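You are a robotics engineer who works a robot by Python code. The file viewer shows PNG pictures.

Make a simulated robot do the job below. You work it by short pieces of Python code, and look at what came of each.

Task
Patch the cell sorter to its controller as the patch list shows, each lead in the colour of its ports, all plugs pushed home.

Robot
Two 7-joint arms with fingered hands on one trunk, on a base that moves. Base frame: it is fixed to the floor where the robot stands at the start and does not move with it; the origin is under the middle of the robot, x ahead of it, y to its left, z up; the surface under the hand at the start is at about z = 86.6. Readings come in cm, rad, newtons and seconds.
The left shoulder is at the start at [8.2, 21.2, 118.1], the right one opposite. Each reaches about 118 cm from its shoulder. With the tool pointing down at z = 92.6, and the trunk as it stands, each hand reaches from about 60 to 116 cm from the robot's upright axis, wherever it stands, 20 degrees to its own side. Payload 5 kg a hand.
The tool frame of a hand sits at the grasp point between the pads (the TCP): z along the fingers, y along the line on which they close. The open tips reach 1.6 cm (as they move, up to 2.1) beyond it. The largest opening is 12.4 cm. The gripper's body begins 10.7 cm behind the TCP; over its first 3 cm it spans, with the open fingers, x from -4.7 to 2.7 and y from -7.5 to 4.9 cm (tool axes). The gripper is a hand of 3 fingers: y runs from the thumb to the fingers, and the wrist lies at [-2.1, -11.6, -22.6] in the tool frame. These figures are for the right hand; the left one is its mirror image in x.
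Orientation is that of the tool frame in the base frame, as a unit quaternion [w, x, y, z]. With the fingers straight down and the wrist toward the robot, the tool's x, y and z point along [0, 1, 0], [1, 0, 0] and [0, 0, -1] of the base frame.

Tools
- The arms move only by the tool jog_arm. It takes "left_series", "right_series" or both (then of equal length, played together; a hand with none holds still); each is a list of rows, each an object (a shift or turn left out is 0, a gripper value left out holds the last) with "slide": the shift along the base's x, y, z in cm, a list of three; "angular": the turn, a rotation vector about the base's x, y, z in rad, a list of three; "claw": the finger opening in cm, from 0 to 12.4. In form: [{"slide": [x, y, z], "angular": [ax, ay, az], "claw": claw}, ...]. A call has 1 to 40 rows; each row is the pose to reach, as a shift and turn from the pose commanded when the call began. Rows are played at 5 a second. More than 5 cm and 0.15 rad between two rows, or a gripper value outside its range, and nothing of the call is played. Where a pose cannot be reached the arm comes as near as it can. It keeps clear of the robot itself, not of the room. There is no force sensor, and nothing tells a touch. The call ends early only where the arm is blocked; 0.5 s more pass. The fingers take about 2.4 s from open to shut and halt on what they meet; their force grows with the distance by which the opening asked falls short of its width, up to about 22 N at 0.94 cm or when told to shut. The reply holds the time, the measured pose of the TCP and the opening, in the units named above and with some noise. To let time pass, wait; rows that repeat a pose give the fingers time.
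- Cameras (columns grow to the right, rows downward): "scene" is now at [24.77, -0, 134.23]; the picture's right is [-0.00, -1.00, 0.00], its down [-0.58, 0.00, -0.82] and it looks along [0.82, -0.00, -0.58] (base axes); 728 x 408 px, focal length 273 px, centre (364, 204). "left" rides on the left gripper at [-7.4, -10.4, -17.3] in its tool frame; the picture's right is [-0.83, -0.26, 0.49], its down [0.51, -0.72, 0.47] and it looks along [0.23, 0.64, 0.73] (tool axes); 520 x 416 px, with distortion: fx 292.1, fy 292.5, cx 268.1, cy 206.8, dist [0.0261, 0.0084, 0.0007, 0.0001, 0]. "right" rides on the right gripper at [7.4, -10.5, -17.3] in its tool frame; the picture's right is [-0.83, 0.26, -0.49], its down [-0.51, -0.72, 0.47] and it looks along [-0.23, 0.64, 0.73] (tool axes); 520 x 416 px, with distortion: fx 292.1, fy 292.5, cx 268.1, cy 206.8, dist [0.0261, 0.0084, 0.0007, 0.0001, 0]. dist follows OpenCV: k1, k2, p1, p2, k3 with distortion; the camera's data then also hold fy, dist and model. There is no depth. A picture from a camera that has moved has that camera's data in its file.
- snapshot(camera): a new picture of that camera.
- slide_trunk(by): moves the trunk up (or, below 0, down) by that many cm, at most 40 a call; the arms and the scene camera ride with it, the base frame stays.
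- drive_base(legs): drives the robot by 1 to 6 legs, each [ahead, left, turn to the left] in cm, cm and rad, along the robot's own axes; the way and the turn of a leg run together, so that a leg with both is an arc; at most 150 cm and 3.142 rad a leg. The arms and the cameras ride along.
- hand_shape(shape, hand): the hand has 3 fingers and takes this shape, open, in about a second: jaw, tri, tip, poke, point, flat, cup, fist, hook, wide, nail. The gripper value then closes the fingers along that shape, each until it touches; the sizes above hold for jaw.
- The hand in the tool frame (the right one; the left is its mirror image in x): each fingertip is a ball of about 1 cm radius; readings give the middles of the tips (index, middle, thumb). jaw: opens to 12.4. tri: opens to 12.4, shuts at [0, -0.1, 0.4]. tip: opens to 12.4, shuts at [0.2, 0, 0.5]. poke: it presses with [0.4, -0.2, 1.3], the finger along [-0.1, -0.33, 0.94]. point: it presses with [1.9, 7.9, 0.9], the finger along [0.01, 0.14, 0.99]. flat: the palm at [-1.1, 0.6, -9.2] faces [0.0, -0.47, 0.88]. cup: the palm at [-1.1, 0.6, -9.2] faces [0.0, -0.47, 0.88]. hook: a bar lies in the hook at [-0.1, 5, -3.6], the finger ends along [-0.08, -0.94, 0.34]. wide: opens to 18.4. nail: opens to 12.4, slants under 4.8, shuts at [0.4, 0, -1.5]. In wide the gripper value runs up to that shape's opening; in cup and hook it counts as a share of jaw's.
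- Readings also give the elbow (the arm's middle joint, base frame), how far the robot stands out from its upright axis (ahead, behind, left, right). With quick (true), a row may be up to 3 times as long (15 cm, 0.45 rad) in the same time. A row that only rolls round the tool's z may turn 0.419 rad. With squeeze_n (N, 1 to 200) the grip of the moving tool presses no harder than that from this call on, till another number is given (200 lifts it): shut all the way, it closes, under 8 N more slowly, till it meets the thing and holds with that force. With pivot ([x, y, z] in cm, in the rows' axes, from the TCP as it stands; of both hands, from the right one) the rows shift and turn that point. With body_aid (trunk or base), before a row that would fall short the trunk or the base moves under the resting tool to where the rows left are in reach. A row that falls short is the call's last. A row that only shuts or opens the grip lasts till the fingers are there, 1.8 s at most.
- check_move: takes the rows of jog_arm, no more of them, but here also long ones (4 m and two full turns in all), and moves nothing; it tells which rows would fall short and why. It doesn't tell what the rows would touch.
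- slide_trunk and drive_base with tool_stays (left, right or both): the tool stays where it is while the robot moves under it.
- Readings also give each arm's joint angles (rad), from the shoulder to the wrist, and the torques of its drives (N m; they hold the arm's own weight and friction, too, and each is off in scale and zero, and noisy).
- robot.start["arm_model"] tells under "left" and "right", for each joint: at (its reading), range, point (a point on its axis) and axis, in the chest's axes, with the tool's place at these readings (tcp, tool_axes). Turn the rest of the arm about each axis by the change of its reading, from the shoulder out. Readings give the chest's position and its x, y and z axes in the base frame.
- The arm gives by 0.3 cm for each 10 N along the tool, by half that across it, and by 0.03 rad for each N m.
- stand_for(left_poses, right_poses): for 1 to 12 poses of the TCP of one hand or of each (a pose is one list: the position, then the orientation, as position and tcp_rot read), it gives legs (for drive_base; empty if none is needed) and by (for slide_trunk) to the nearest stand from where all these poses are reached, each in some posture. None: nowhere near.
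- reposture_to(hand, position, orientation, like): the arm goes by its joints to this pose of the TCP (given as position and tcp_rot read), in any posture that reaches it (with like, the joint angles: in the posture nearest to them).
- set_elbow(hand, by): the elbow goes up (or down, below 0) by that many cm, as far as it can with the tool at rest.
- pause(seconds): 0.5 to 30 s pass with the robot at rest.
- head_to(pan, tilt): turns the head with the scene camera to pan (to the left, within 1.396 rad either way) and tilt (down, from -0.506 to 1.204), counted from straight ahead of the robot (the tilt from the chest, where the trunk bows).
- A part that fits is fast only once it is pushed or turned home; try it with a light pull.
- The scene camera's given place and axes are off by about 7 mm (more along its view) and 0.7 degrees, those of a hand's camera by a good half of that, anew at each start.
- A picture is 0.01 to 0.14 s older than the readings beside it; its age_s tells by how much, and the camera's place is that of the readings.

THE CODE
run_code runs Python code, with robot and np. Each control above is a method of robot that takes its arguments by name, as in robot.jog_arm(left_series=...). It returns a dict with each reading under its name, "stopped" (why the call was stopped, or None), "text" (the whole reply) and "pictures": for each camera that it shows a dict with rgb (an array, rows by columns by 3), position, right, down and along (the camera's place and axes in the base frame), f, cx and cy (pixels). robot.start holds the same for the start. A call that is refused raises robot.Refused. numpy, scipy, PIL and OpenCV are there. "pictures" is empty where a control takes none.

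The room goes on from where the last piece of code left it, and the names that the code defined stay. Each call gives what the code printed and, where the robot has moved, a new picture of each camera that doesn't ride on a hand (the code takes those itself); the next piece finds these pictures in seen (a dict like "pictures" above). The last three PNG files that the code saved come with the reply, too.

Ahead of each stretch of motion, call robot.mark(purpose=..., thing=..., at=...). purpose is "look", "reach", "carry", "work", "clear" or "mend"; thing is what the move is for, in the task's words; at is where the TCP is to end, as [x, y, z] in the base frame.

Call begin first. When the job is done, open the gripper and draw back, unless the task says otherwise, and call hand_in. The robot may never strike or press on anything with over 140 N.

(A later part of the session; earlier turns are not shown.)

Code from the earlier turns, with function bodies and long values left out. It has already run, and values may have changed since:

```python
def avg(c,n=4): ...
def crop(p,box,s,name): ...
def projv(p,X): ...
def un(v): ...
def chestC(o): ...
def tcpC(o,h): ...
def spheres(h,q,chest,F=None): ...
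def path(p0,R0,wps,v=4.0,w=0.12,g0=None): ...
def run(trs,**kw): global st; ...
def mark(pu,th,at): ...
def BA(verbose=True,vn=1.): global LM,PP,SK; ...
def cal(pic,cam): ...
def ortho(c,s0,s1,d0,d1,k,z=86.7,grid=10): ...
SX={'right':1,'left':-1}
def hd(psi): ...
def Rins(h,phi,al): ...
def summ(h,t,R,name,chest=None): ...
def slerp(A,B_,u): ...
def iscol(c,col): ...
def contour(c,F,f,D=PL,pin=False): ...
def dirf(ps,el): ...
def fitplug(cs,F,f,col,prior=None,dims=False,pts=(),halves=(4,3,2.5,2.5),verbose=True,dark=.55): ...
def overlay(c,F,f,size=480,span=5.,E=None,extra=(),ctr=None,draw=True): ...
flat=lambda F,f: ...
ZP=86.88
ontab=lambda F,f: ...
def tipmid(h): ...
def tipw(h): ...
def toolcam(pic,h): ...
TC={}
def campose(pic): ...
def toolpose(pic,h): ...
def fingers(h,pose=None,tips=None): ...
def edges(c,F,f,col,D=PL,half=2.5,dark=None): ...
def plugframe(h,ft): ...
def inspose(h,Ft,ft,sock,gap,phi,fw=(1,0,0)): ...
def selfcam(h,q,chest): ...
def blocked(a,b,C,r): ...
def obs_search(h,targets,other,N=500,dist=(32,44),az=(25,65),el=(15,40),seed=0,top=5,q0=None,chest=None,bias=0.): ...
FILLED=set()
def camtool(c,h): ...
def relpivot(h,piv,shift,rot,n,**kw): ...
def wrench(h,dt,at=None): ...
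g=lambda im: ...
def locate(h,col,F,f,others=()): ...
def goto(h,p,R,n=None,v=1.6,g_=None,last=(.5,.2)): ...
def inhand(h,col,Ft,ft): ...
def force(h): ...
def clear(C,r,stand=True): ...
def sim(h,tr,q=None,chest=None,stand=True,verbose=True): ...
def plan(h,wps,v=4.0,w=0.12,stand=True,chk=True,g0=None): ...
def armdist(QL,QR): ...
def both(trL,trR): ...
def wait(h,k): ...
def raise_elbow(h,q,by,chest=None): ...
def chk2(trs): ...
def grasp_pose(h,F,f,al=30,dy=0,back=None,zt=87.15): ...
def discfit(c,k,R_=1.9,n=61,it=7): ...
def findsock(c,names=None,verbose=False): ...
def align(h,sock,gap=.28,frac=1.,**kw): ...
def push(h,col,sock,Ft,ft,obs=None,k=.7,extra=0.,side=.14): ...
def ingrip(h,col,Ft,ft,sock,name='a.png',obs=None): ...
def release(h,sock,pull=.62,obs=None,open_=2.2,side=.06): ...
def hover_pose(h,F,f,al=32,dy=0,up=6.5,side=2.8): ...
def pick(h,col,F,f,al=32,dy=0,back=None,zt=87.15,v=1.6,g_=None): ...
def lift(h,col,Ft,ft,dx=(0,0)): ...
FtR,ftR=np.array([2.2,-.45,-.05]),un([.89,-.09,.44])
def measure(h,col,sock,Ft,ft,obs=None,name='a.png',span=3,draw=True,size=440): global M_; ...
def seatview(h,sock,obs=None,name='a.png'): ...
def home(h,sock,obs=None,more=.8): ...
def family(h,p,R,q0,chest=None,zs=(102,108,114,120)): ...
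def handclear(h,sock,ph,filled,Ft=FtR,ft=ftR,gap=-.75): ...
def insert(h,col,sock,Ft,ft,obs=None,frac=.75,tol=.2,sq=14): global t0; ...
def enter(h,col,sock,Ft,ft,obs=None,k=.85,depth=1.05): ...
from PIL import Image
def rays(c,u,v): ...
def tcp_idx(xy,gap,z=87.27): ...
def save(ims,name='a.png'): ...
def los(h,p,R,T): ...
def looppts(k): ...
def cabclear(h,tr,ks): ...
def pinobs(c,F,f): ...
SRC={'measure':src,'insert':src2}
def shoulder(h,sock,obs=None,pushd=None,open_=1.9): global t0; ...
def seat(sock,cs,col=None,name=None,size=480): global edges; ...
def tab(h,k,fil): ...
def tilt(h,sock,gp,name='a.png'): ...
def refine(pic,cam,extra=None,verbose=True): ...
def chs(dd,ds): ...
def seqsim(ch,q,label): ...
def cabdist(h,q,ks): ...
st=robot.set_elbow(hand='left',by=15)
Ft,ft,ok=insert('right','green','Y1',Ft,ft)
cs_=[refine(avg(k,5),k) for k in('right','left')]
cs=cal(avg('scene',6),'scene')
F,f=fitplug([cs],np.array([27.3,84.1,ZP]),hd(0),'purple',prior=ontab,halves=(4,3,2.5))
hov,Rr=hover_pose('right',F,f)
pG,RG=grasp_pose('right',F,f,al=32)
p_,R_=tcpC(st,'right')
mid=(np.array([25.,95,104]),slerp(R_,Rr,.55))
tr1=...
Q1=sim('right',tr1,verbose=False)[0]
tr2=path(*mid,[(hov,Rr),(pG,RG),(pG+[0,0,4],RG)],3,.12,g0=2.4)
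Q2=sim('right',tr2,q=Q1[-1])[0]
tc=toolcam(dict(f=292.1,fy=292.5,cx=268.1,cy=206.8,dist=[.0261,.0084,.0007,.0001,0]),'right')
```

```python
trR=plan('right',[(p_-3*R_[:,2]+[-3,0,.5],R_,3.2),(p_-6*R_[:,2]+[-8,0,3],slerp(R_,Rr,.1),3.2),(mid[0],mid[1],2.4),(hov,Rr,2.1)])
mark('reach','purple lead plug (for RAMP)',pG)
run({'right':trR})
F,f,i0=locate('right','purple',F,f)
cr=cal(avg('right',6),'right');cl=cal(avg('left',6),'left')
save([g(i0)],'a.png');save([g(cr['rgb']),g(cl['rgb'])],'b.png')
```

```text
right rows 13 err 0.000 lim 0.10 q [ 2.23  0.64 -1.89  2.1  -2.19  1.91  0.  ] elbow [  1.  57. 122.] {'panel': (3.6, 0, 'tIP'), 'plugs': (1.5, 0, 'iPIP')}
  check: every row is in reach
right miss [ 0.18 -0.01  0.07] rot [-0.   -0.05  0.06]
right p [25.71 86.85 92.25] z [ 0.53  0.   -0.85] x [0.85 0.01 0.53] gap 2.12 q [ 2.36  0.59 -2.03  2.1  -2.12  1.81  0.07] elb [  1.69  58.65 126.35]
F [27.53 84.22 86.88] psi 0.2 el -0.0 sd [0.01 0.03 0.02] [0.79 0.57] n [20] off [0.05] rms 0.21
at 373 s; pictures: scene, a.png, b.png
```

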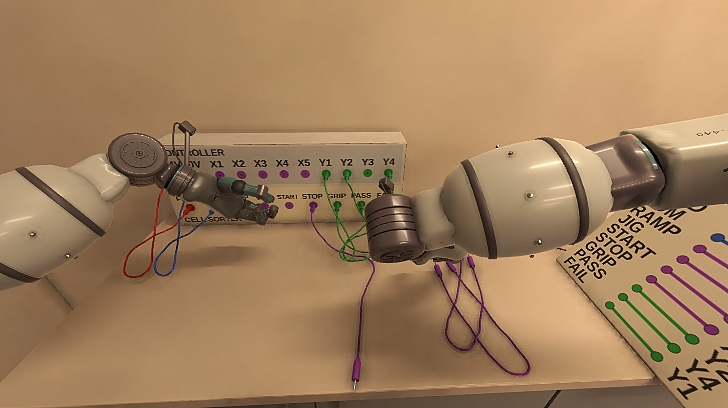

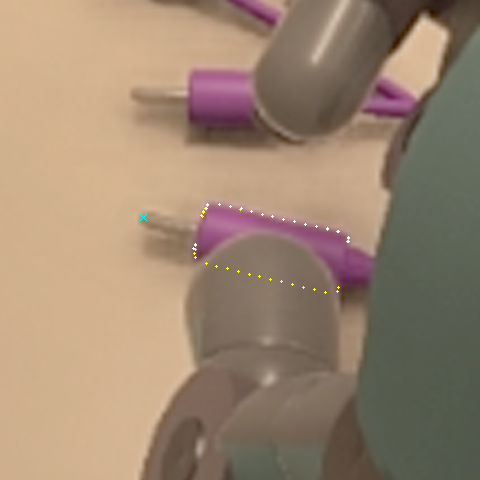

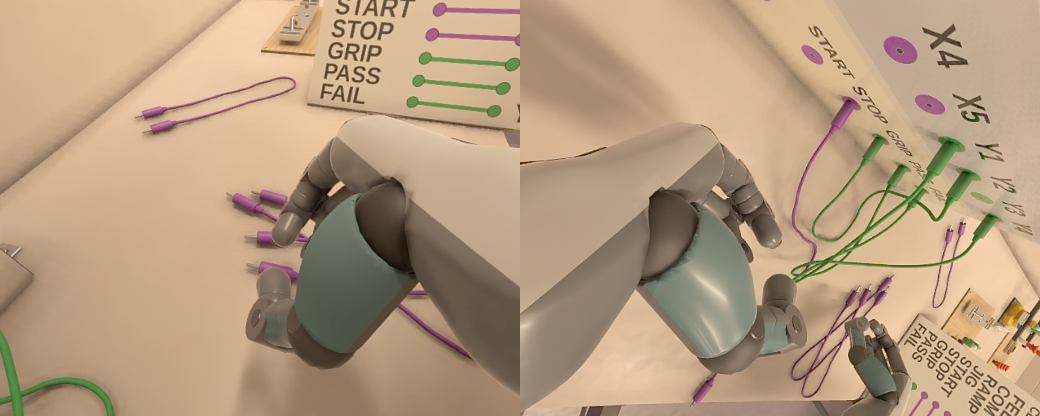

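```python
cD=cr
Ft,ft,i1=pick('right','purple',F,f)
pi_,Ri=inspose('right',Ft,ft,SK['RAMP'],1.0,42)
mark('carry','purple plug to RAMP',pi_)
Ft,ft,i2=lift('right','purple',Ft,ft)
save([g(i1),g(i2)],'a.png')
pi_,Ri=inspose('right',Ft,ft,SK['RAMP'],1.0,42)
p_,R_=tcpC(st,'right')
trR=plan('right',[(np.array([21.,96,98]),slerp(R_,Ri,.7)),(np.array([23.,122,98]),Ri),(pi_-[9,1,-2],Ri),(pi_-[2.5,0,-.1],Ri),(pi_,Ri)])
Q=sim('right',trR,verbose=False)[0]
oth=[spheres('right',Q[-1],chestC(st))]
def cabocc(pc,T,ks):
    P=np.vstack([np.vstack([np.linspace(a,b,6) for a,b in zip(L[:-1],L[1:])]) for L in [np.vstack([SK[k],looppts(k)]) for k in ks]])
    v=un(T-pc);u=np.clip((P-pc)@v,0,np.linalg.norm(T-pc));return np.linalg.norm(P-pc-u[:,None]*v,axis=1).min()
KS=['24V','0V','FEED','COM']
out=obs_search('left',[SK['RAMP']-[.6,0,0]],oth,N=4000,az=(15,75),el=(5,40),dist=(30,46),top=0,q0=[1.4,1.4,-.65,1.7,1.9,-1.5,2.05])
good=[o for o in out if cabdist('left',o[3],KS)>3 and o[4]['vis']>1 and o[4]['ad']>5 and cabocc(o[1]+o[2]@TC['left'][0],SK['RAMP']-[.6,0,0],KS)>1.8]
for o in good[:8]: print('%.2f'%o[0],o[1],o[3],{k:(float(v) if k!='uv' else v) for k,v in o[4].items()},'%.1f %.1f'%(cabdist('left',o[3],KS),cabocc(o[1]+o[2]@TC['left'][0],SK['RAMP']-[.6,0,0],KS)))
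```

```text
right rows 3 err 0.000 lim 0.25 q [ 2.27  0.62 -2.1   2.08 -2.23  1.75  0.1 ] elbow [  2.  57. 123.] {'table': (0.6, 2, 'tIP')}
moved [-0.09 -2.82 -6.53] asked [ 0.16 -2.89 -6.66] rot [-0.27 -0.22 -0.51] gap 2.14  
tips off [-0.06  0.11  0.17] [[0.55, 2.01, -1.53], [-1.27, -0.4, -5.75], [0.26, -2.13, -1.72]]
gap 0.81 [[0.67, 1.25, -1.49], [-1.16, -0.48, -6.22], [0.26, -1.49, -1.69]] None
F [27.68 84.39 86.88] psi -1.1 el -0.2 sd [0.01 0.02 0.02] [0.76 0.6 ] n [24] off [-0.53] rms 0.96 
in tool [ 2.45 -0.23 -0.06] [0.85 0.02 0.53] back 2.51
moved [-0.15 -0.1   3.87] asked [0 0 4] rot [-0.2   0.14 -0.06] gap 0.78  
in hand [ 2.18 -0.23  0.34] [0.76 0.01 0.65] back 2.56 n 18 gap 0.78
right rows 19 err 0.000 lim 0.20 q [ 2.09 -0.21 -1.72  1.06 -2.07  1.31  0.22] elbow [  9.  95. 117.] {'table': (2.9, 18, 'mPIP'), 'panel': (4.5, 18, 'iDIP'), 'plugs': (4.6, 18, 'tIP'), 'selfcam': (3.9, 10, 'ua1')}
  check: right hand would fall short: row 17, 18, 19 (row 17: the arm would meet the other arm; short by 3.0 cm and 0.0 rad; the last pose is in reach with the trunk moved by -10.0 cm; with body_aid the robot looks for a place from which the rows are in reach)
3.26 [ 27.25 150.38  96.81] [ 1.08  1.41 -0.67  1.53  2.52 -1.12  1.72] {'az': 60.0, 'el': 17.0, 'D': 41.0, 'cl': 3.9, 'm': 0.35, 'sc': 12.3, 'ad': 10.6, 'vis': 2.7, 'ang': 0.6, 'uv': [[419.0, 222.0]]} 3.1 1.8
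3.49 [ 29.73 156.3   95.96] [ 1.34  1.15 -0.61  1.11  2.14 -1.58  1.05] {'az': 69.0, 'el': 25.0, 'D': 41.0, 'cl': 4.4, 'm': 0.43, 'sc': 10.4, 'ad': 15.9, 'vis': 3.1, 'ang': 0.69, 'uv': [[419.0, 175.0]]} 6.7 1.9
3.59 [ 29.47 157.   100.41] [ 1.31  1.19 -0.59  1.12  2.33 -1.6   1.34] {'az': 71.0, 'el': 23.0, 'D': 45.0, 'cl': 7.9, 'm': 0.41, 'sc': 11.2, 'ad': 15.0, 'vis': 3.3, 'ang': 0.64, 'uv': [[386.0, 177.0]]} 7.8 2.8
3.60 [ 32.76 150.4  103.27] [ 1.26  1.3  -0.62  1.44  2.45 -1.27  2.42] {'az': 66.0, 'el': 20.0, 'D': 41.0, 'cl': 9.6, 'm': 0.42, 'sc': 11.4, 'ad': 8.2, 'vis': 3.0, 'ang': 0.97, 'uv': [[374.0, 219.0]]} 4.6 2.5
3.62 [ 29.93 152.12 101.95] [ 1.2   1.15 -0.57  1.17  2.65 -1.55  1.56] {'az': 71.0, 'el': 15.0, 'D': 40.0, 'cl': 6.3, 'm': 0.22, 'sc': 11.7, 'ad': 10.1, 'vis': 3.6, 'ang': 0.94, 'uv': [[372.0, 126.0]]} 3.6 1.9
3.63 [ 23.6  147.38  96.81] [ 1.01  1.47 -0.69  1.62  2.66 -0.94  0.84] {'az': 49.0, 'el': 23.0, 'D': 41.0, 'cl': 4.8, 'm': 0.2, 'sc': 10.4, 'ad': 8.4, 'vis': 1.5, 'ang': 0.83, 'uv': [[364.0, 115.0]]} 4.0 2.0
3.66 [ 34.4  150.85 104.63] [ 1.37  1.16 -0.61  1.23  2.46 -1.54  2.44] {'az': 72.0, 'el': 19.0, 'D': 39.0, 'cl': 8.3, 'm': 0.41, 'sc': 11.0, 'ad': 9.0, 'vis': 3.6, 'ang': 1.03, 'uv': [[390.0, 200.0]]} 4.3 2.4
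3.83 [ 32.83 153.76  92.6 ] [ 1.55  0.97 -0.68  1.    1.74 -1.7   0.37] {'az': 65.0, 'el': 37.0, 'D': 33.0, 'cl': 4.0, 'm': 0.31, 'sc': 6.7, 'ad': 11.5, 'vis': 2.5, 'ang': 1.33, 'uv': [[398.0, 86.0]]} 3.0 1.8
at 379 s; pictures: scene, a.png
```

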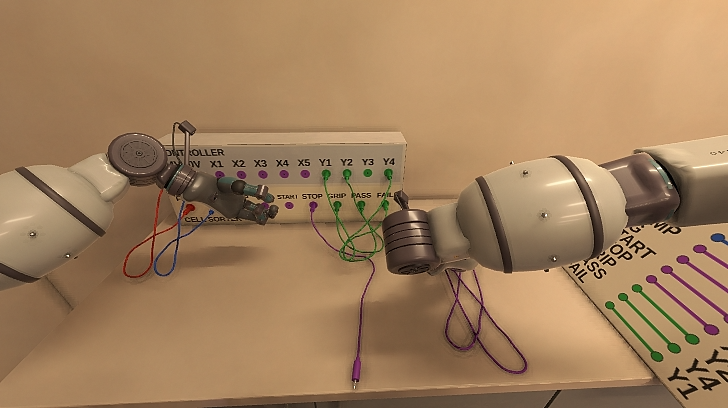

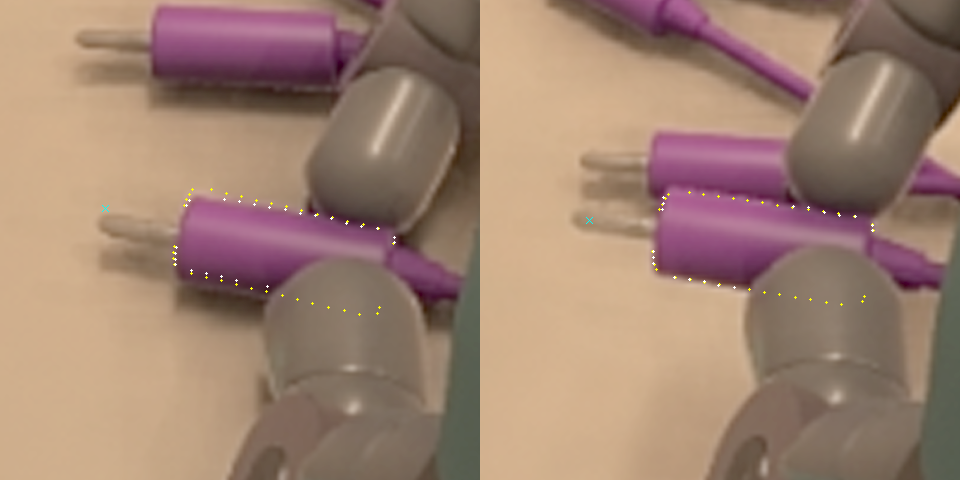

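```python
Ft,ft=np.array([2.35,-.38,-.03]),un(np.array([.87,-.05,.49]))
pi_,Ri=inspose('right',Ft,ft,SK['RAMP'],1.0,42)
trR=plan('right',[(np.array([22.,96,97]),slerp(R_,Ri,.7)),(np.array([25.,120,97.5]),Ri)],v=3.2,chk=False)
ob=good[2][1:3]
pl_,Rl_=tcpC(st,'left')
trL=plan('left',[(np.array([24.,136,108]),slerp(Rl_,ob[1],.45)),(np.array([24.,153,106]),slerp(Rl_,ob[1],.9)),ob],chk=False)
cabclear('left',trL,KS)
ad=armdist(sim('left',trL,verbose=False)[0],sim('right',trR,verbose=False)[0]);print(ad)
chk2({'left':trL,'right':trR})
```

```text
right rows 13 err 0.000 lim 0.24 q [ 2.23  0.27 -1.66  1.88 -1.86  1.48  0.39] elbow [  9.  73. 123.] {'table': (5.4, 0, 'mDIP'), 'selfcam': (5.9, 11, 'ua1')}
left rows 12 err 0.000 lim 0.38 q [ 1.36  1.21 -0.68  1.12  2.37 -1.58  1.32] elbow [-19. 170. 107.] {}
cables left (np.float64(7.8), 11, 'iDIP', array([ 32.  , 151.39,  92.5 ]))
(26.1, 0, 'tIP', 'w2')
check: every row is in reach
left
at 379 s; pictures: scene
```

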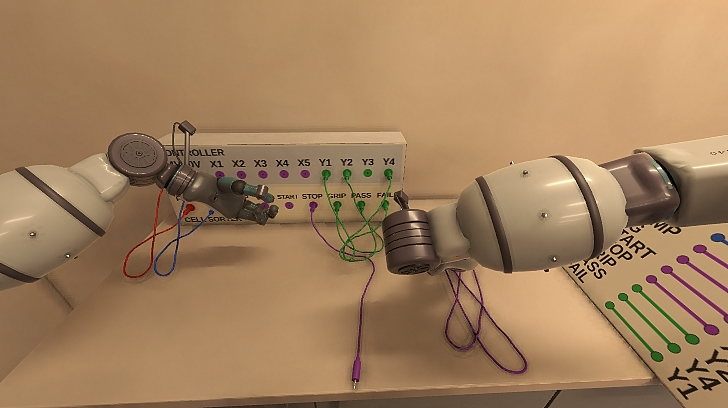

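```python
run({'left':trL,'right':trR},squeeze_n=8)
Ft,ft,i3=inhand('right','purple',Ft,ft)
cs=cal(avg('scene',6),'scene');cr=cal(avg('right',4),'right');cl=cal(avg('left',4),'left')
save([g(i3)],'a.png');save([g(cr['rgb']),g(cl['rgb'])],'b.png')
save([ortho(cs,55,135,-4,50,13,grid=5)],'c.png')
```

```text
left miss [-0.04  0.1  -0.18] rot [0.2  0.17 0.24]
right miss [ 0.05 -0.12 -0.07] rot [ 0.31 -0.13 -0.01]
left p [ 29.43 157.1  100.23] z [ 0.02 -0.99  0.14] x [-0.97 -0.05 -0.25] gap 2.44 q [ 1.35  1.21 -0.68  1.12  2.37 -1.58  1.33] elb [-18.84 169.98 107.09]
right p [ 25.05 119.88  97.43] z [ 0.49  0.57 -0.66] x [ 0.87 -0.36  0.34] gap 0.49 q [ 2.23  0.28 -1.67  1.88 -1.86  1.47  0.39] elb [  8.66  72.45 123.03]
in hand [ 2.35 -0.41  0.2 ] [ 0.86 -0.06  0.5 ] back 2.57 n 27 gap 0.49
at 382 s; pictures: scene, a.png, b.png, c.png
```

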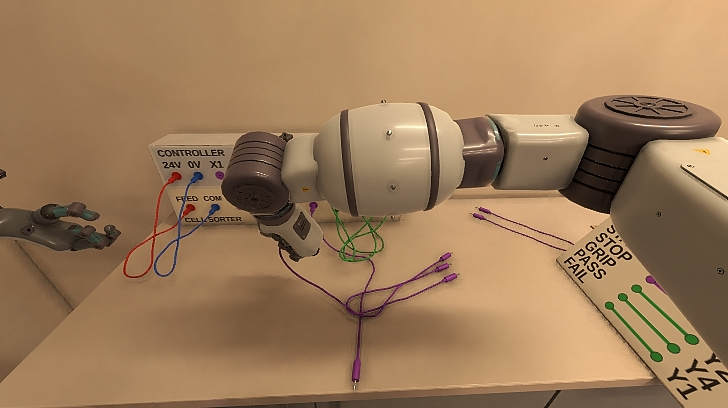

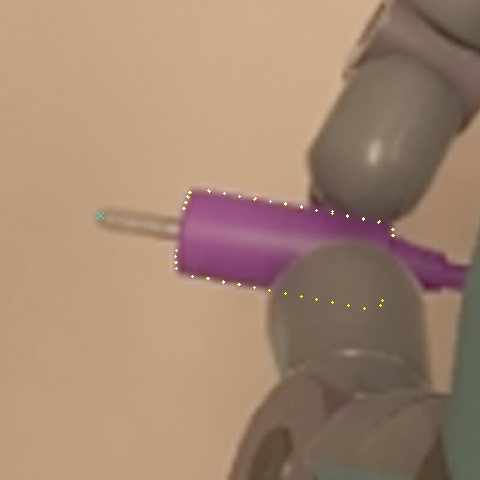

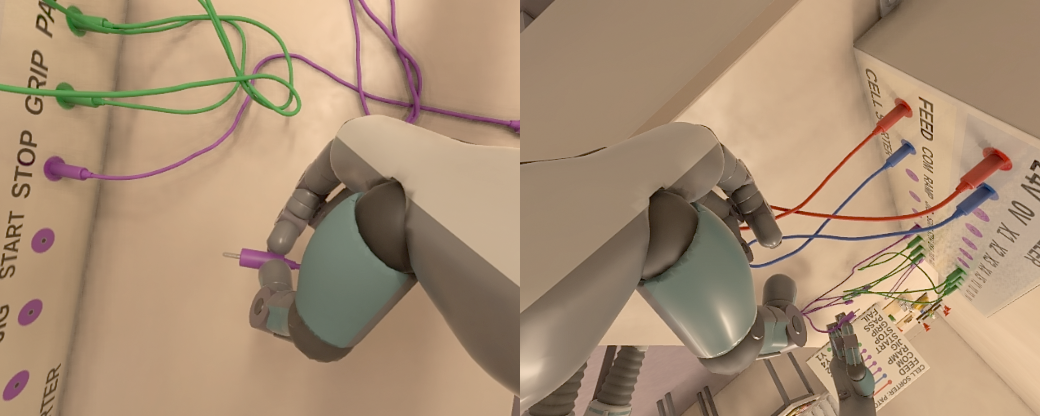

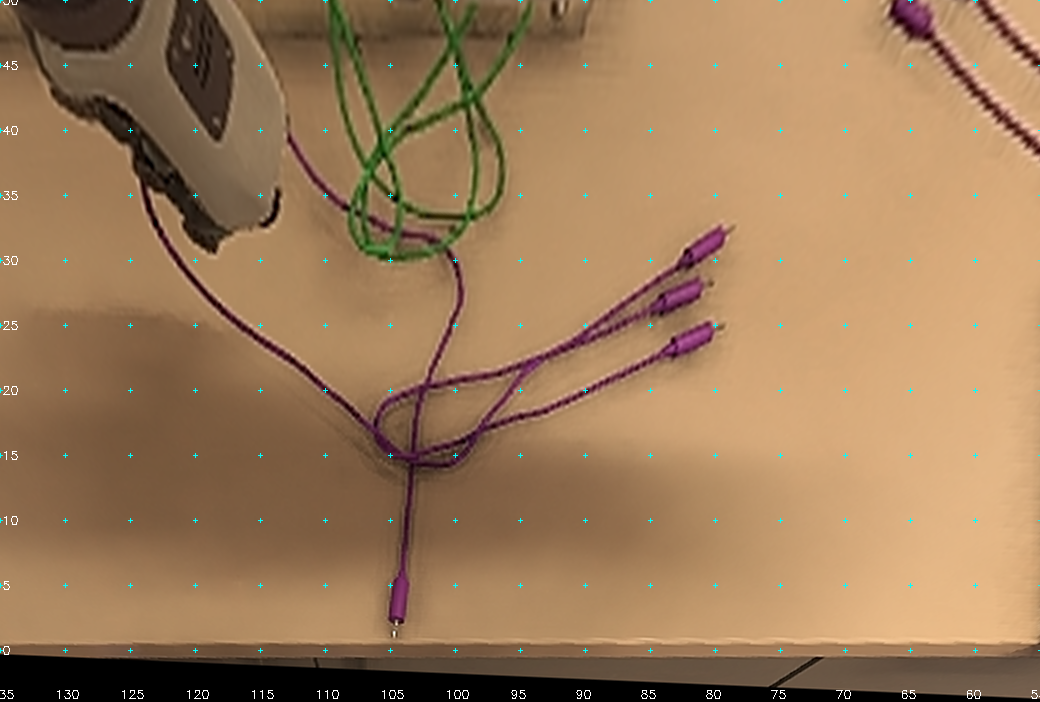

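```python
crop(cs,(325,240,470,335),7,'a.png')
p_,R_=tcpC(st,'right')
def Rheld(h,psi,el,phi):
    fw=dirf(np.radians(psi),np.radians(el));up=un(np.array([0,0,1.])-fw*fw[2]);rt=np.cross(fw,up)
    u=up*np.cos(np.radians(phi))+SX[h]*rt*np.sin(np.radians(phi))
    return np.stack([fw,np.cross(u,fw),u],1)@plugframe(h,ft).T
print(np.abs(Rheld('right',0,0,42)-inspose('right',Ft,ft,SK['RAMP'],1,42)[1]).max())
for psi,el,phi in ((20,35,60),(30,45,60),(10,45,45),(40,30,55)):
    Ru=Rheld('right',psi,el,phi)
    tr=plan('right',[(np.array([26.,108,114]),slerp(R_,Ru,.5)),(np.array([27.,97,131]),Ru),(np.array([27.,92,148]),Ru)],v=3.5)
```

```text
0.0
right rows 17 err 0.000 lim 0.37 q [ 2.53  0.94 -1.23  1.82 -1.41  1.16 -0.58] elbow [-12.  46. 132.] {}
  check: every row is in reach
right rows 17 err 0.000 lim 0.35 q [ 2.46  1.   -1.23  1.82 -1.29  0.93 -0.85] elbow [-13.  45. 129.] {'stand': (5.8, 10, 'elb')}
  check: every row is in reach
right rows 17 err 0.000 lim 0.26 q [ 2.69  0.92 -1.4   2.01 -1.89  1.25 -0.19] elbow [-13.  47. 136.] {'selfcam': (5.9, 0, 'ua1')}
  check: every row is in reach
right rows 17 err 0.000 lim 0.44 q [ 2.49  0.87 -1.17  1.61 -1.16  1.31 -1.01] elbow [ -9.  48. 132.] {}
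  check: every row is in reach
at 382 s; pictures: scene, a.png
```

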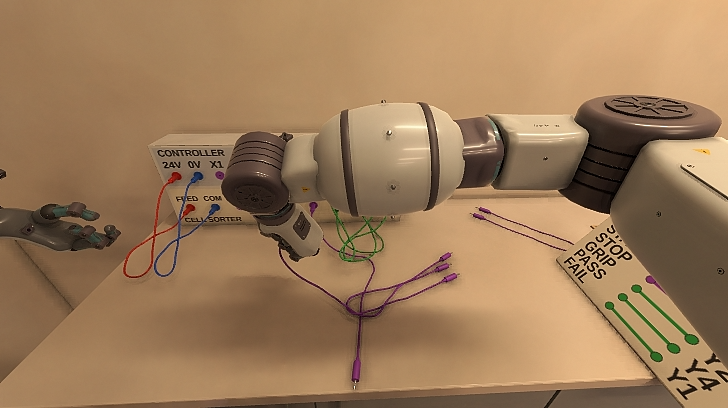

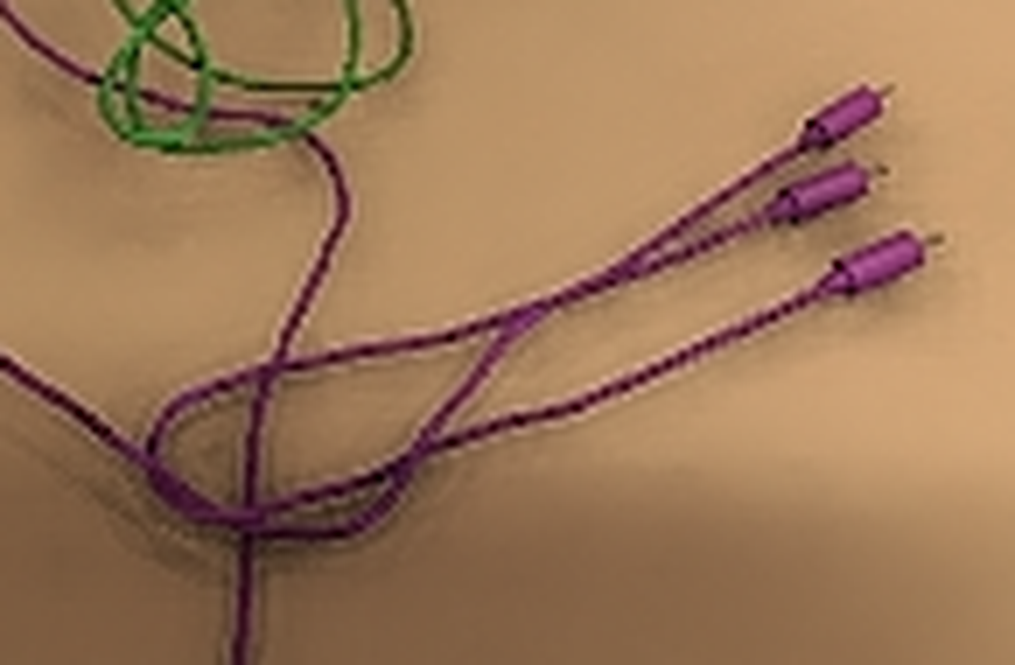

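```python
Ru=Rheld('right',20,35,60)
mark('mend','purple lead (freed from the other purple lead)',np.array([26.,97,133]))
tr=plan('right',[(np.array([25.,109,114]),slerp(R_,Ru,.5)),(np.array([26.,97,133]),Ru)],v=3.2,chk=False)
run({'right':tr},squeeze_n=10)
cs=cal(avg('scene',2),'scene');cr=cal(avg('right',2),'right');cl=cal(avg('left',2),'left')
save([g(cr['rgb']),g(cl['rgb'])],'b.png')
crop(cs,(300,130,520,400),4,'a.png')
```

```text
right rows 14 err 0.000 lim 0.35 q [ 2.37  1.   -1.31  2.08 -1.66  0.97 -0.38] elbow [-12.  45. 126.] {}
right miss [ 0.16 -0.01  0.1 ] rot [-0.24 -0.12  0.12]
right p [ 26.16  96.99 133.1 ] z [ 0.38  0.92 -0.09] x [ 0.71 -0.23  0.67] gap 0.49 q [ 2.37  1.   -1.31  2.08 -1.66  0.97 -0.38] elb [-11.53  44.48 126.36]
at 386 s; pictures: scene, b.png, a.png
```

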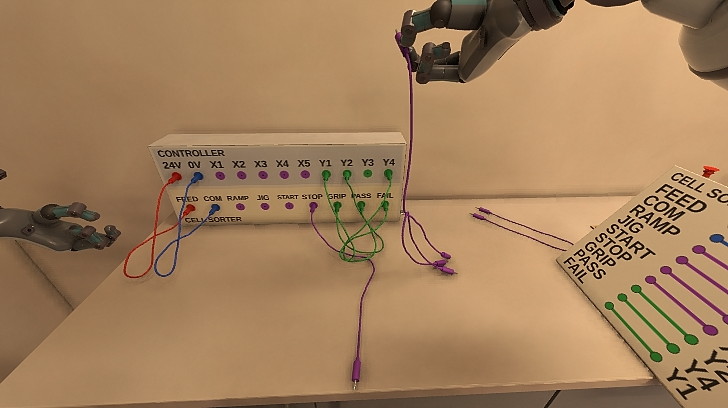

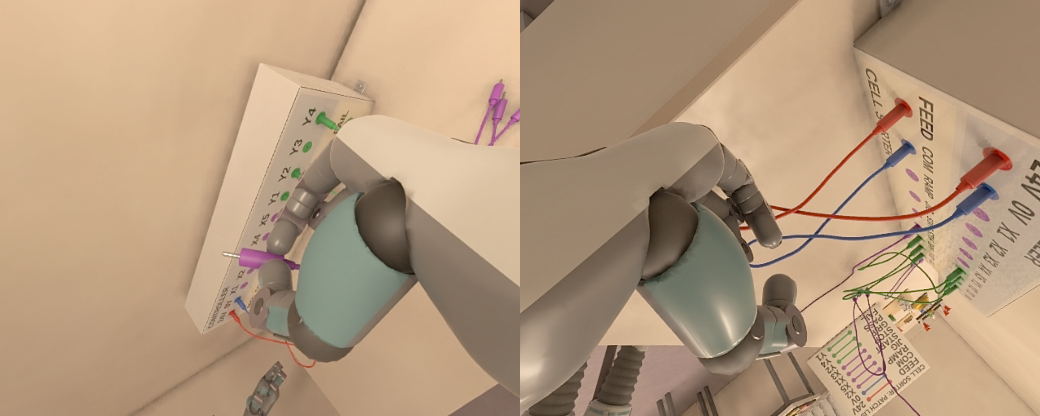

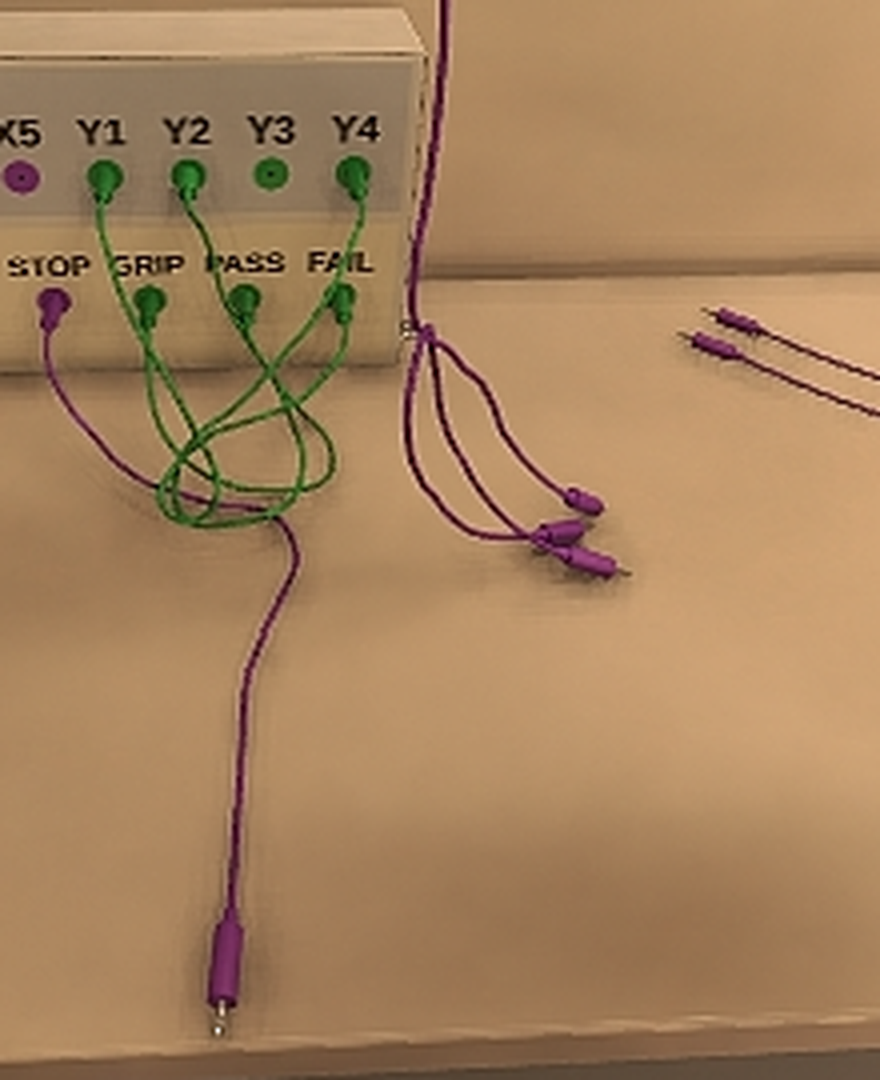

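```python
cs=cal(avg('scene',8),'scene');cl=cal(avg('left',8),'left');cr=cal(avg('right',6),'right')
crop(cs,(385,190,475,290),10,'a.png')
im=Image.fromarray(g(cl['rgb'])).crop((310,270,420,416)).resize((770,1022),Image.LANCZOS).rotate(180);im.save('b.png')
crop(cr,(440,60,520,160),8,'c.png')
```

```text
at 386 s; pictures: a.png, b.png, c.png
```

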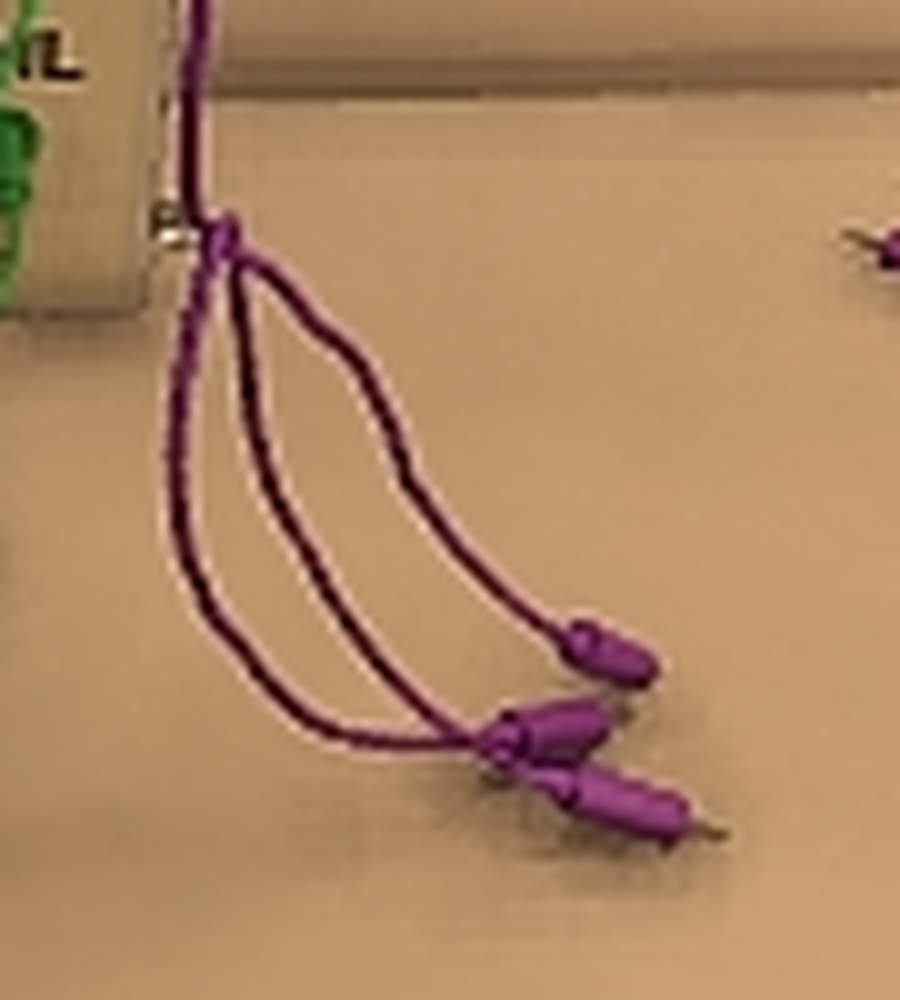

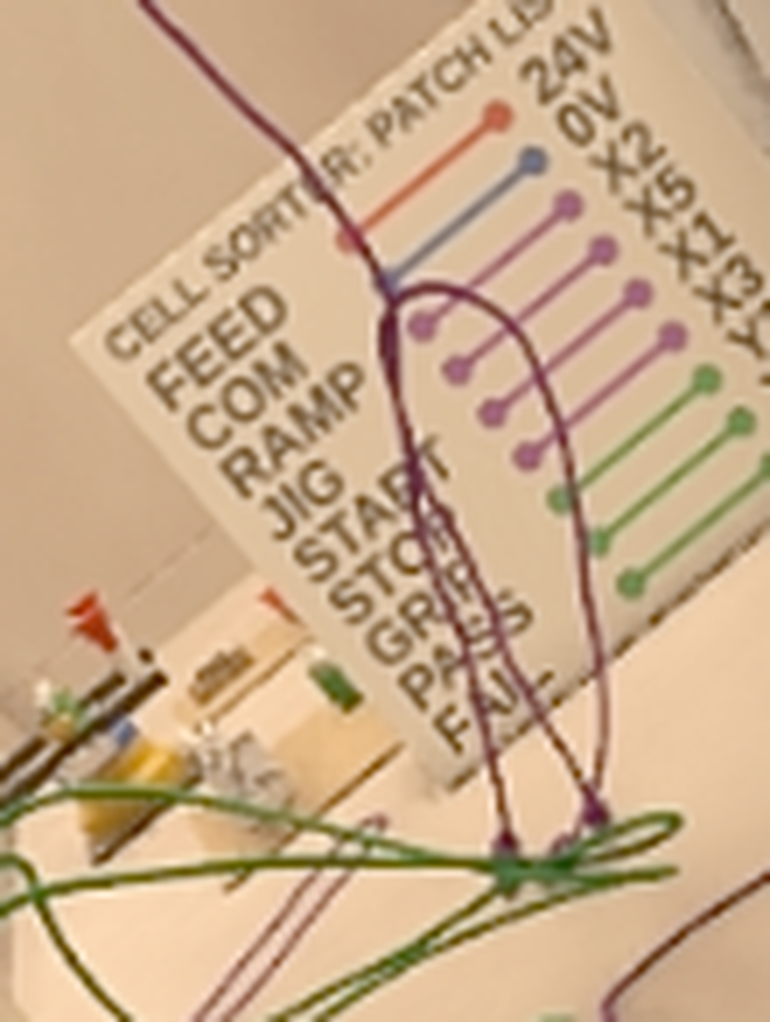

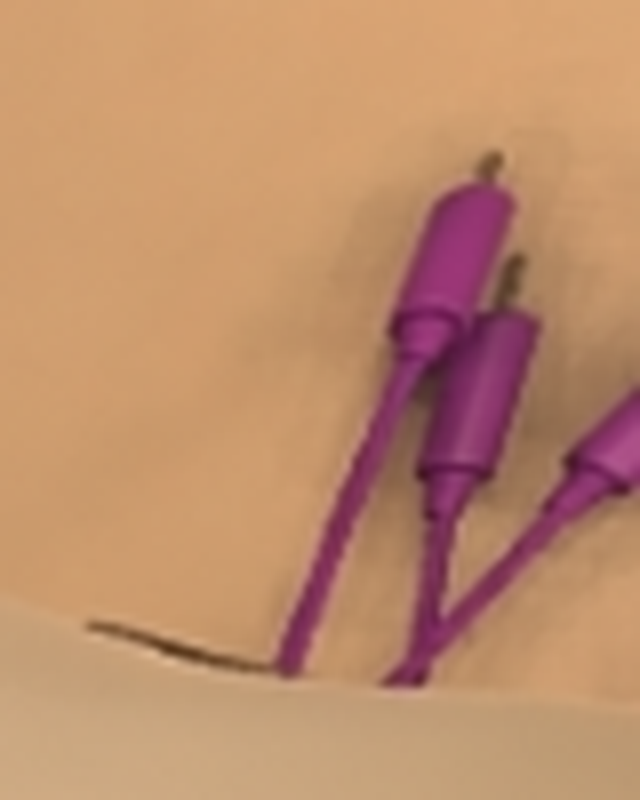

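```python
mark('mend','purple lead (freed from the other purple lead)',np.array([23.,107,138]))
tr=plan('right',[(np.array([23.,107,138]),Ru)],v=4,chk=False)
run({'right':tr})
cs=cal(avg('scene',3),'scene');cl=cal(avg('left',3),'left')
crop(cs,(300,110,520,330),4,'a.png')
im=Image.fromarray(g(cl['rgb'])).crop((270,270,420,416)).resize((900,876),Image.LANCZOS).rotate(180);im.save('b.png')
```

```text
right rows 3 err 0.000 lim 0.42 q [ 2.47  0.8  -1.3   2.08 -1.72  1.07 -0.15] elbow [ -6.  51. 132.] {}
right miss [-0.08  0.17  0.01] rot [ 0.22 -0.2  -0.09]
right p [ 22.92 107.17 138.01] z [ 0.39  0.92 -0.08] x [ 0.71 -0.24  0.66] gap 0.49 q [ 2.48  0.81 -1.31  2.08 -1.73  1.06 -0.14] elb [ -5.64  50.76 131.69]
at 388 s; pictures: scene, a.png, b.png
```

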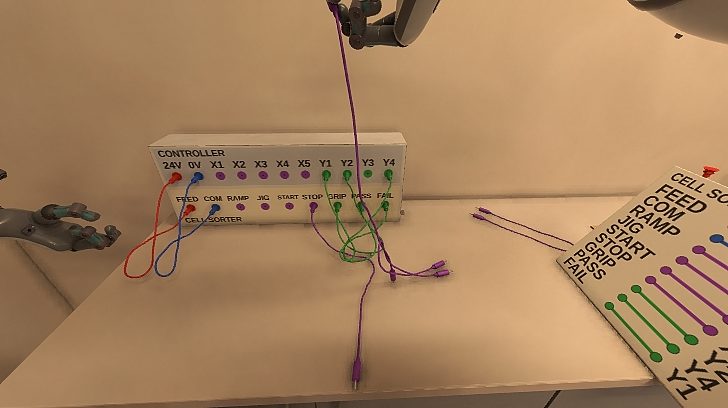

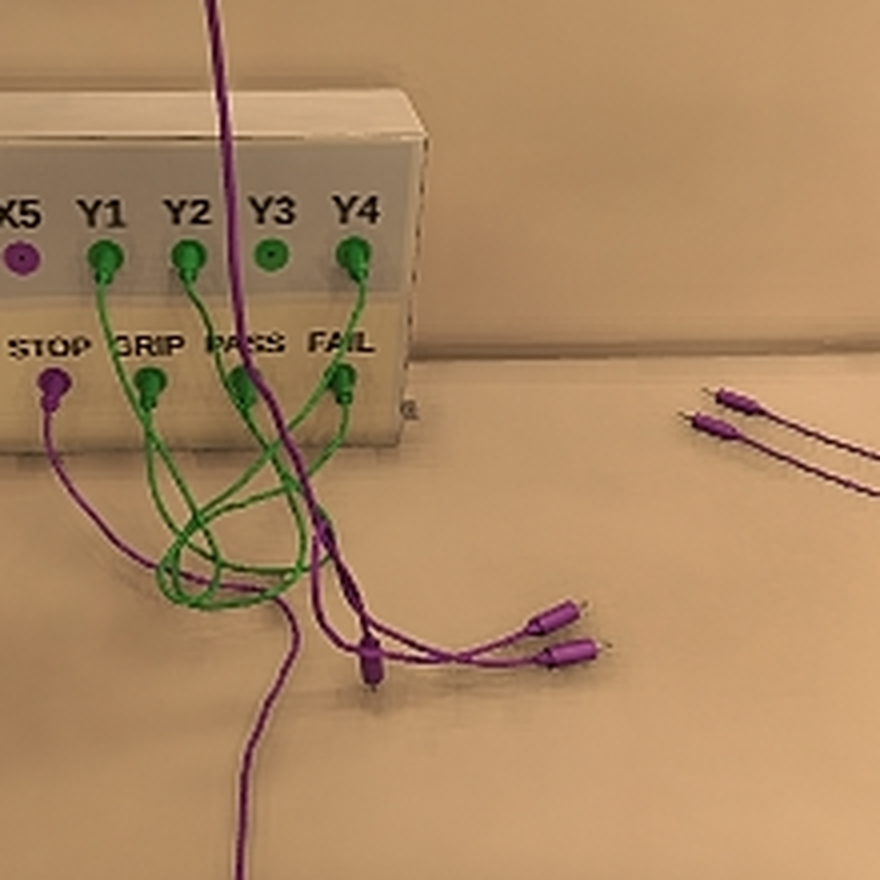

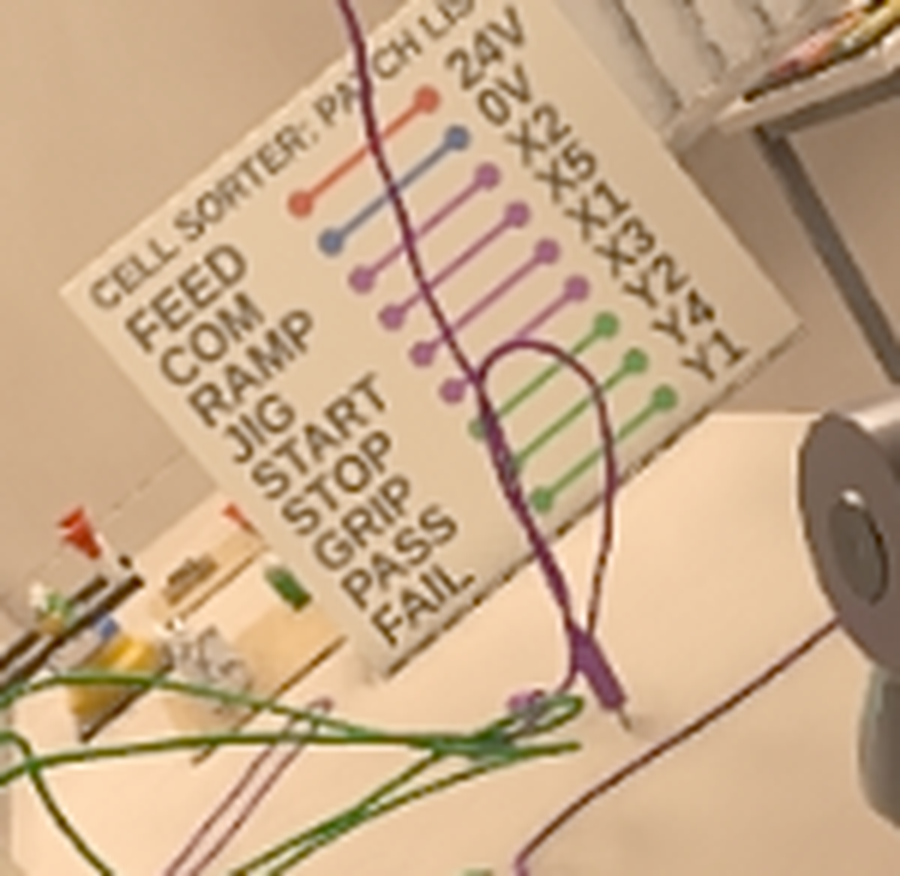

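```python
mark('mend','purple lead (freed from the other purple lead)',np.array([22.,119,146]))
tr=plan('right',[(np.array([22.,119,146]),Ru)],v=4,chk=False)
run({'right':tr})
cs=cal(avg('scene',1),'scene');cl=cal(avg('left',1),'left')
crop(cs,(280,110,500,330),4,'a.png')
im=Image.fromarray(g(cl['rgb'])).crop((270,270,420,416)).resize((900,876),Image.LANCZOS).rotate(180);im.save('b.png')
```

```text
right rows 4 err 0.000 lim 0.36 q [ 2.61  0.53 -1.3   1.9  -1.71  1.16 -0.04] elbow [ -1.  61. 139.] {}
right miss [ 0.11  0.04 -0.19] rot [-0.15  0.21  0.13]
right p [ 22.11 119.04 145.81] z [ 0.38  0.92 -0.09] x [ 0.71 -0.23  0.66] gap 0.49 q [ 2.61  0.53 -1.29  1.9  -1.71  1.16 -0.04] elb [ -1.29  61.36 139.44]
at 390 s; pictures: scene, a.png, b.png
```

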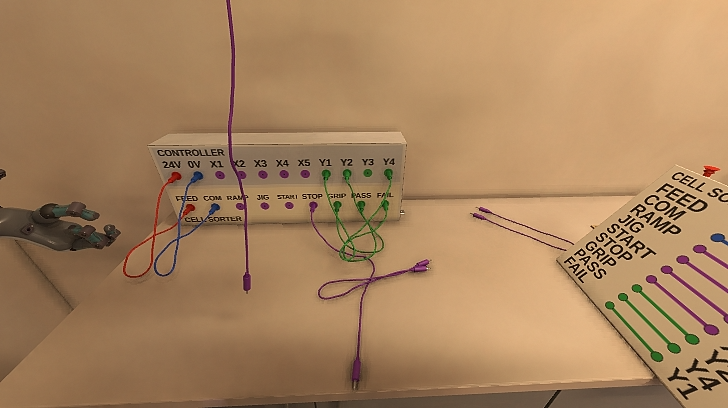

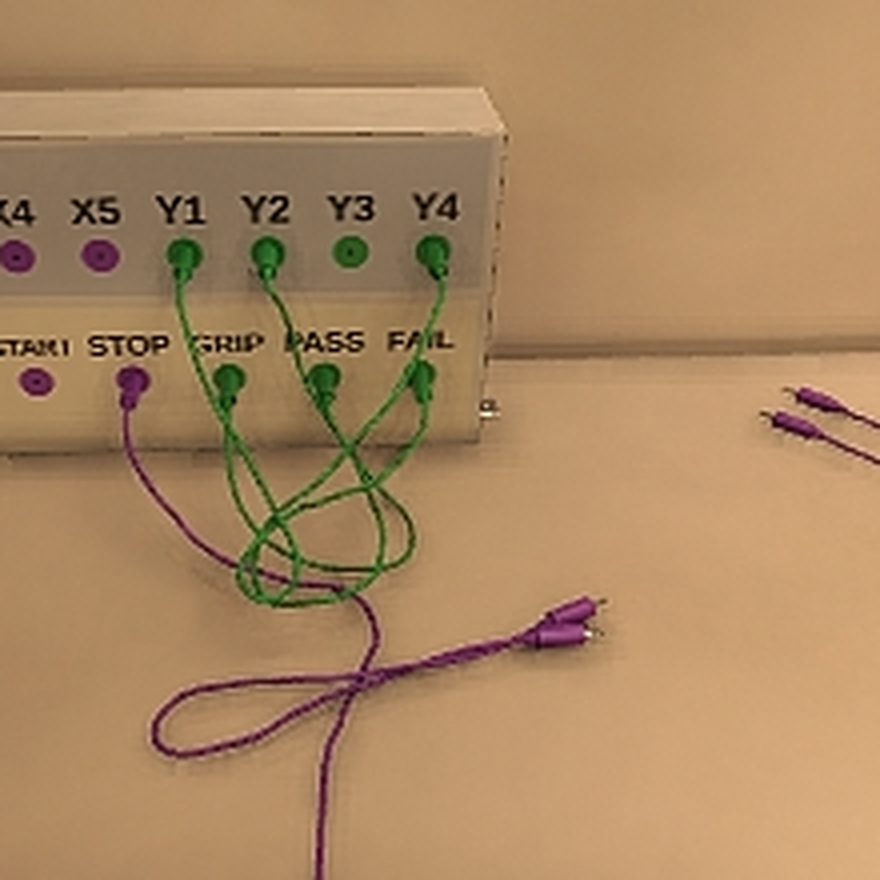

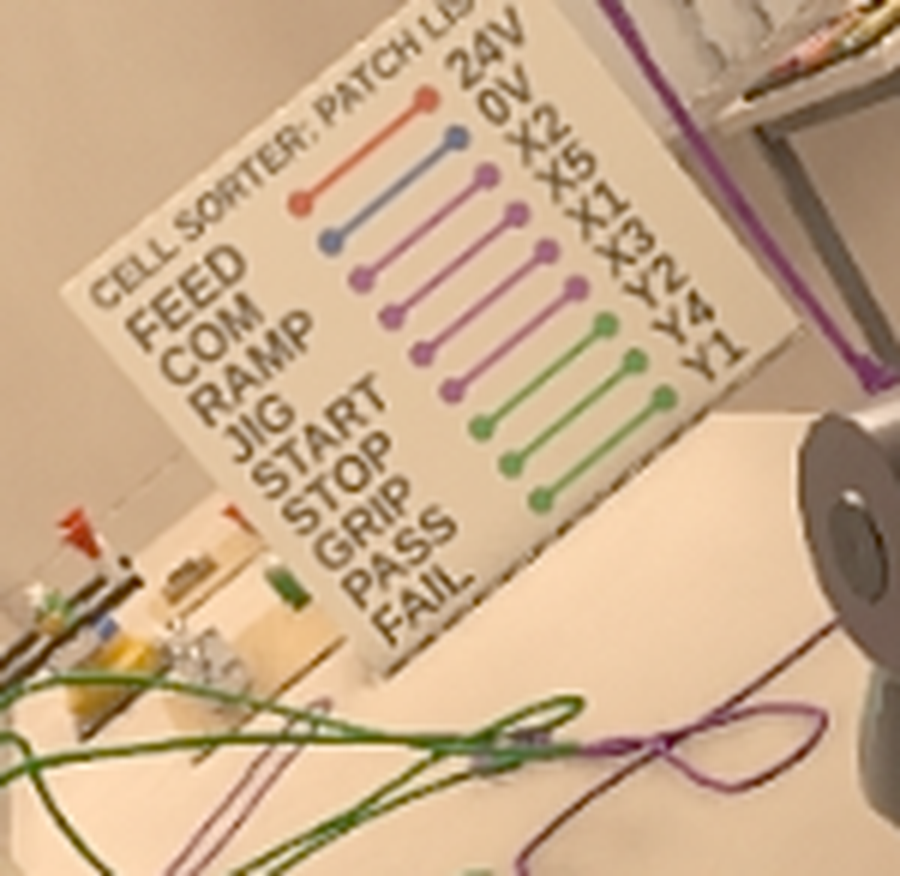

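```python
cs=cal(avg('scene',1),'scene');cl=cal(avg('left',1),'left');cr=cal(avg('right',1),'right')
save([g(cr['rgb']),g(cl['rgb'])],'b.png');save([cs['rgb']],'a.png')
Ft,ft,i3=inhand('right','purple',Ft,ft)
pi_,Ri=inspose('right',Ft,ft,SK['RAMP'],1.0,42)
p_,R_=tcpC(st,'right')
wps=[(np.array([16.,117,140]),Ru),(np.array([17.,123,131]),slerp(Ru,Ri,.1)),(np.array([19.,133,119]),slerp(Ru,Ri,.35)),(np.array([24.,137,106]),slerp(Ru,Ri,.7)),(pi_-[10,0,-4],Ri),(pi_-[2.5,0,-.1],Ri),(pi_,Ri)]
trR=plan('right',wps,v=3.5)
Q=sim('right',trR,verbose=False)[0];print(armdist(np.array([st['left_joint angles']]),Q));cabclear('right',trR,KS+['Y1','STOP'])
```

```text
in hand [ 2.49 -0.42  0.05] [ 0.91 -0.07  0.42] back 2.58 n 27 gap 0.49
right rows 22 err 0.000 lim 0.17 q [ 2.15 -0.23 -1.74  0.9  -1.7   1.3  -0.12] elbow [  9.  97. 119.] {'table': (3.8, 21, 'iDIP'), 'panel': (3.5, 21, 'cam'), 'plugs': (4.9, 21, 'tIP')}
  check: every row is in reach
(18.6, 17, 'iDIP', 'tIP')
cables right (np.float64(5.3), 21, 'tIP', array([ 44. , 143.9,  92.5]))
at 394 s; pictures: scene, b.png, a.png
```

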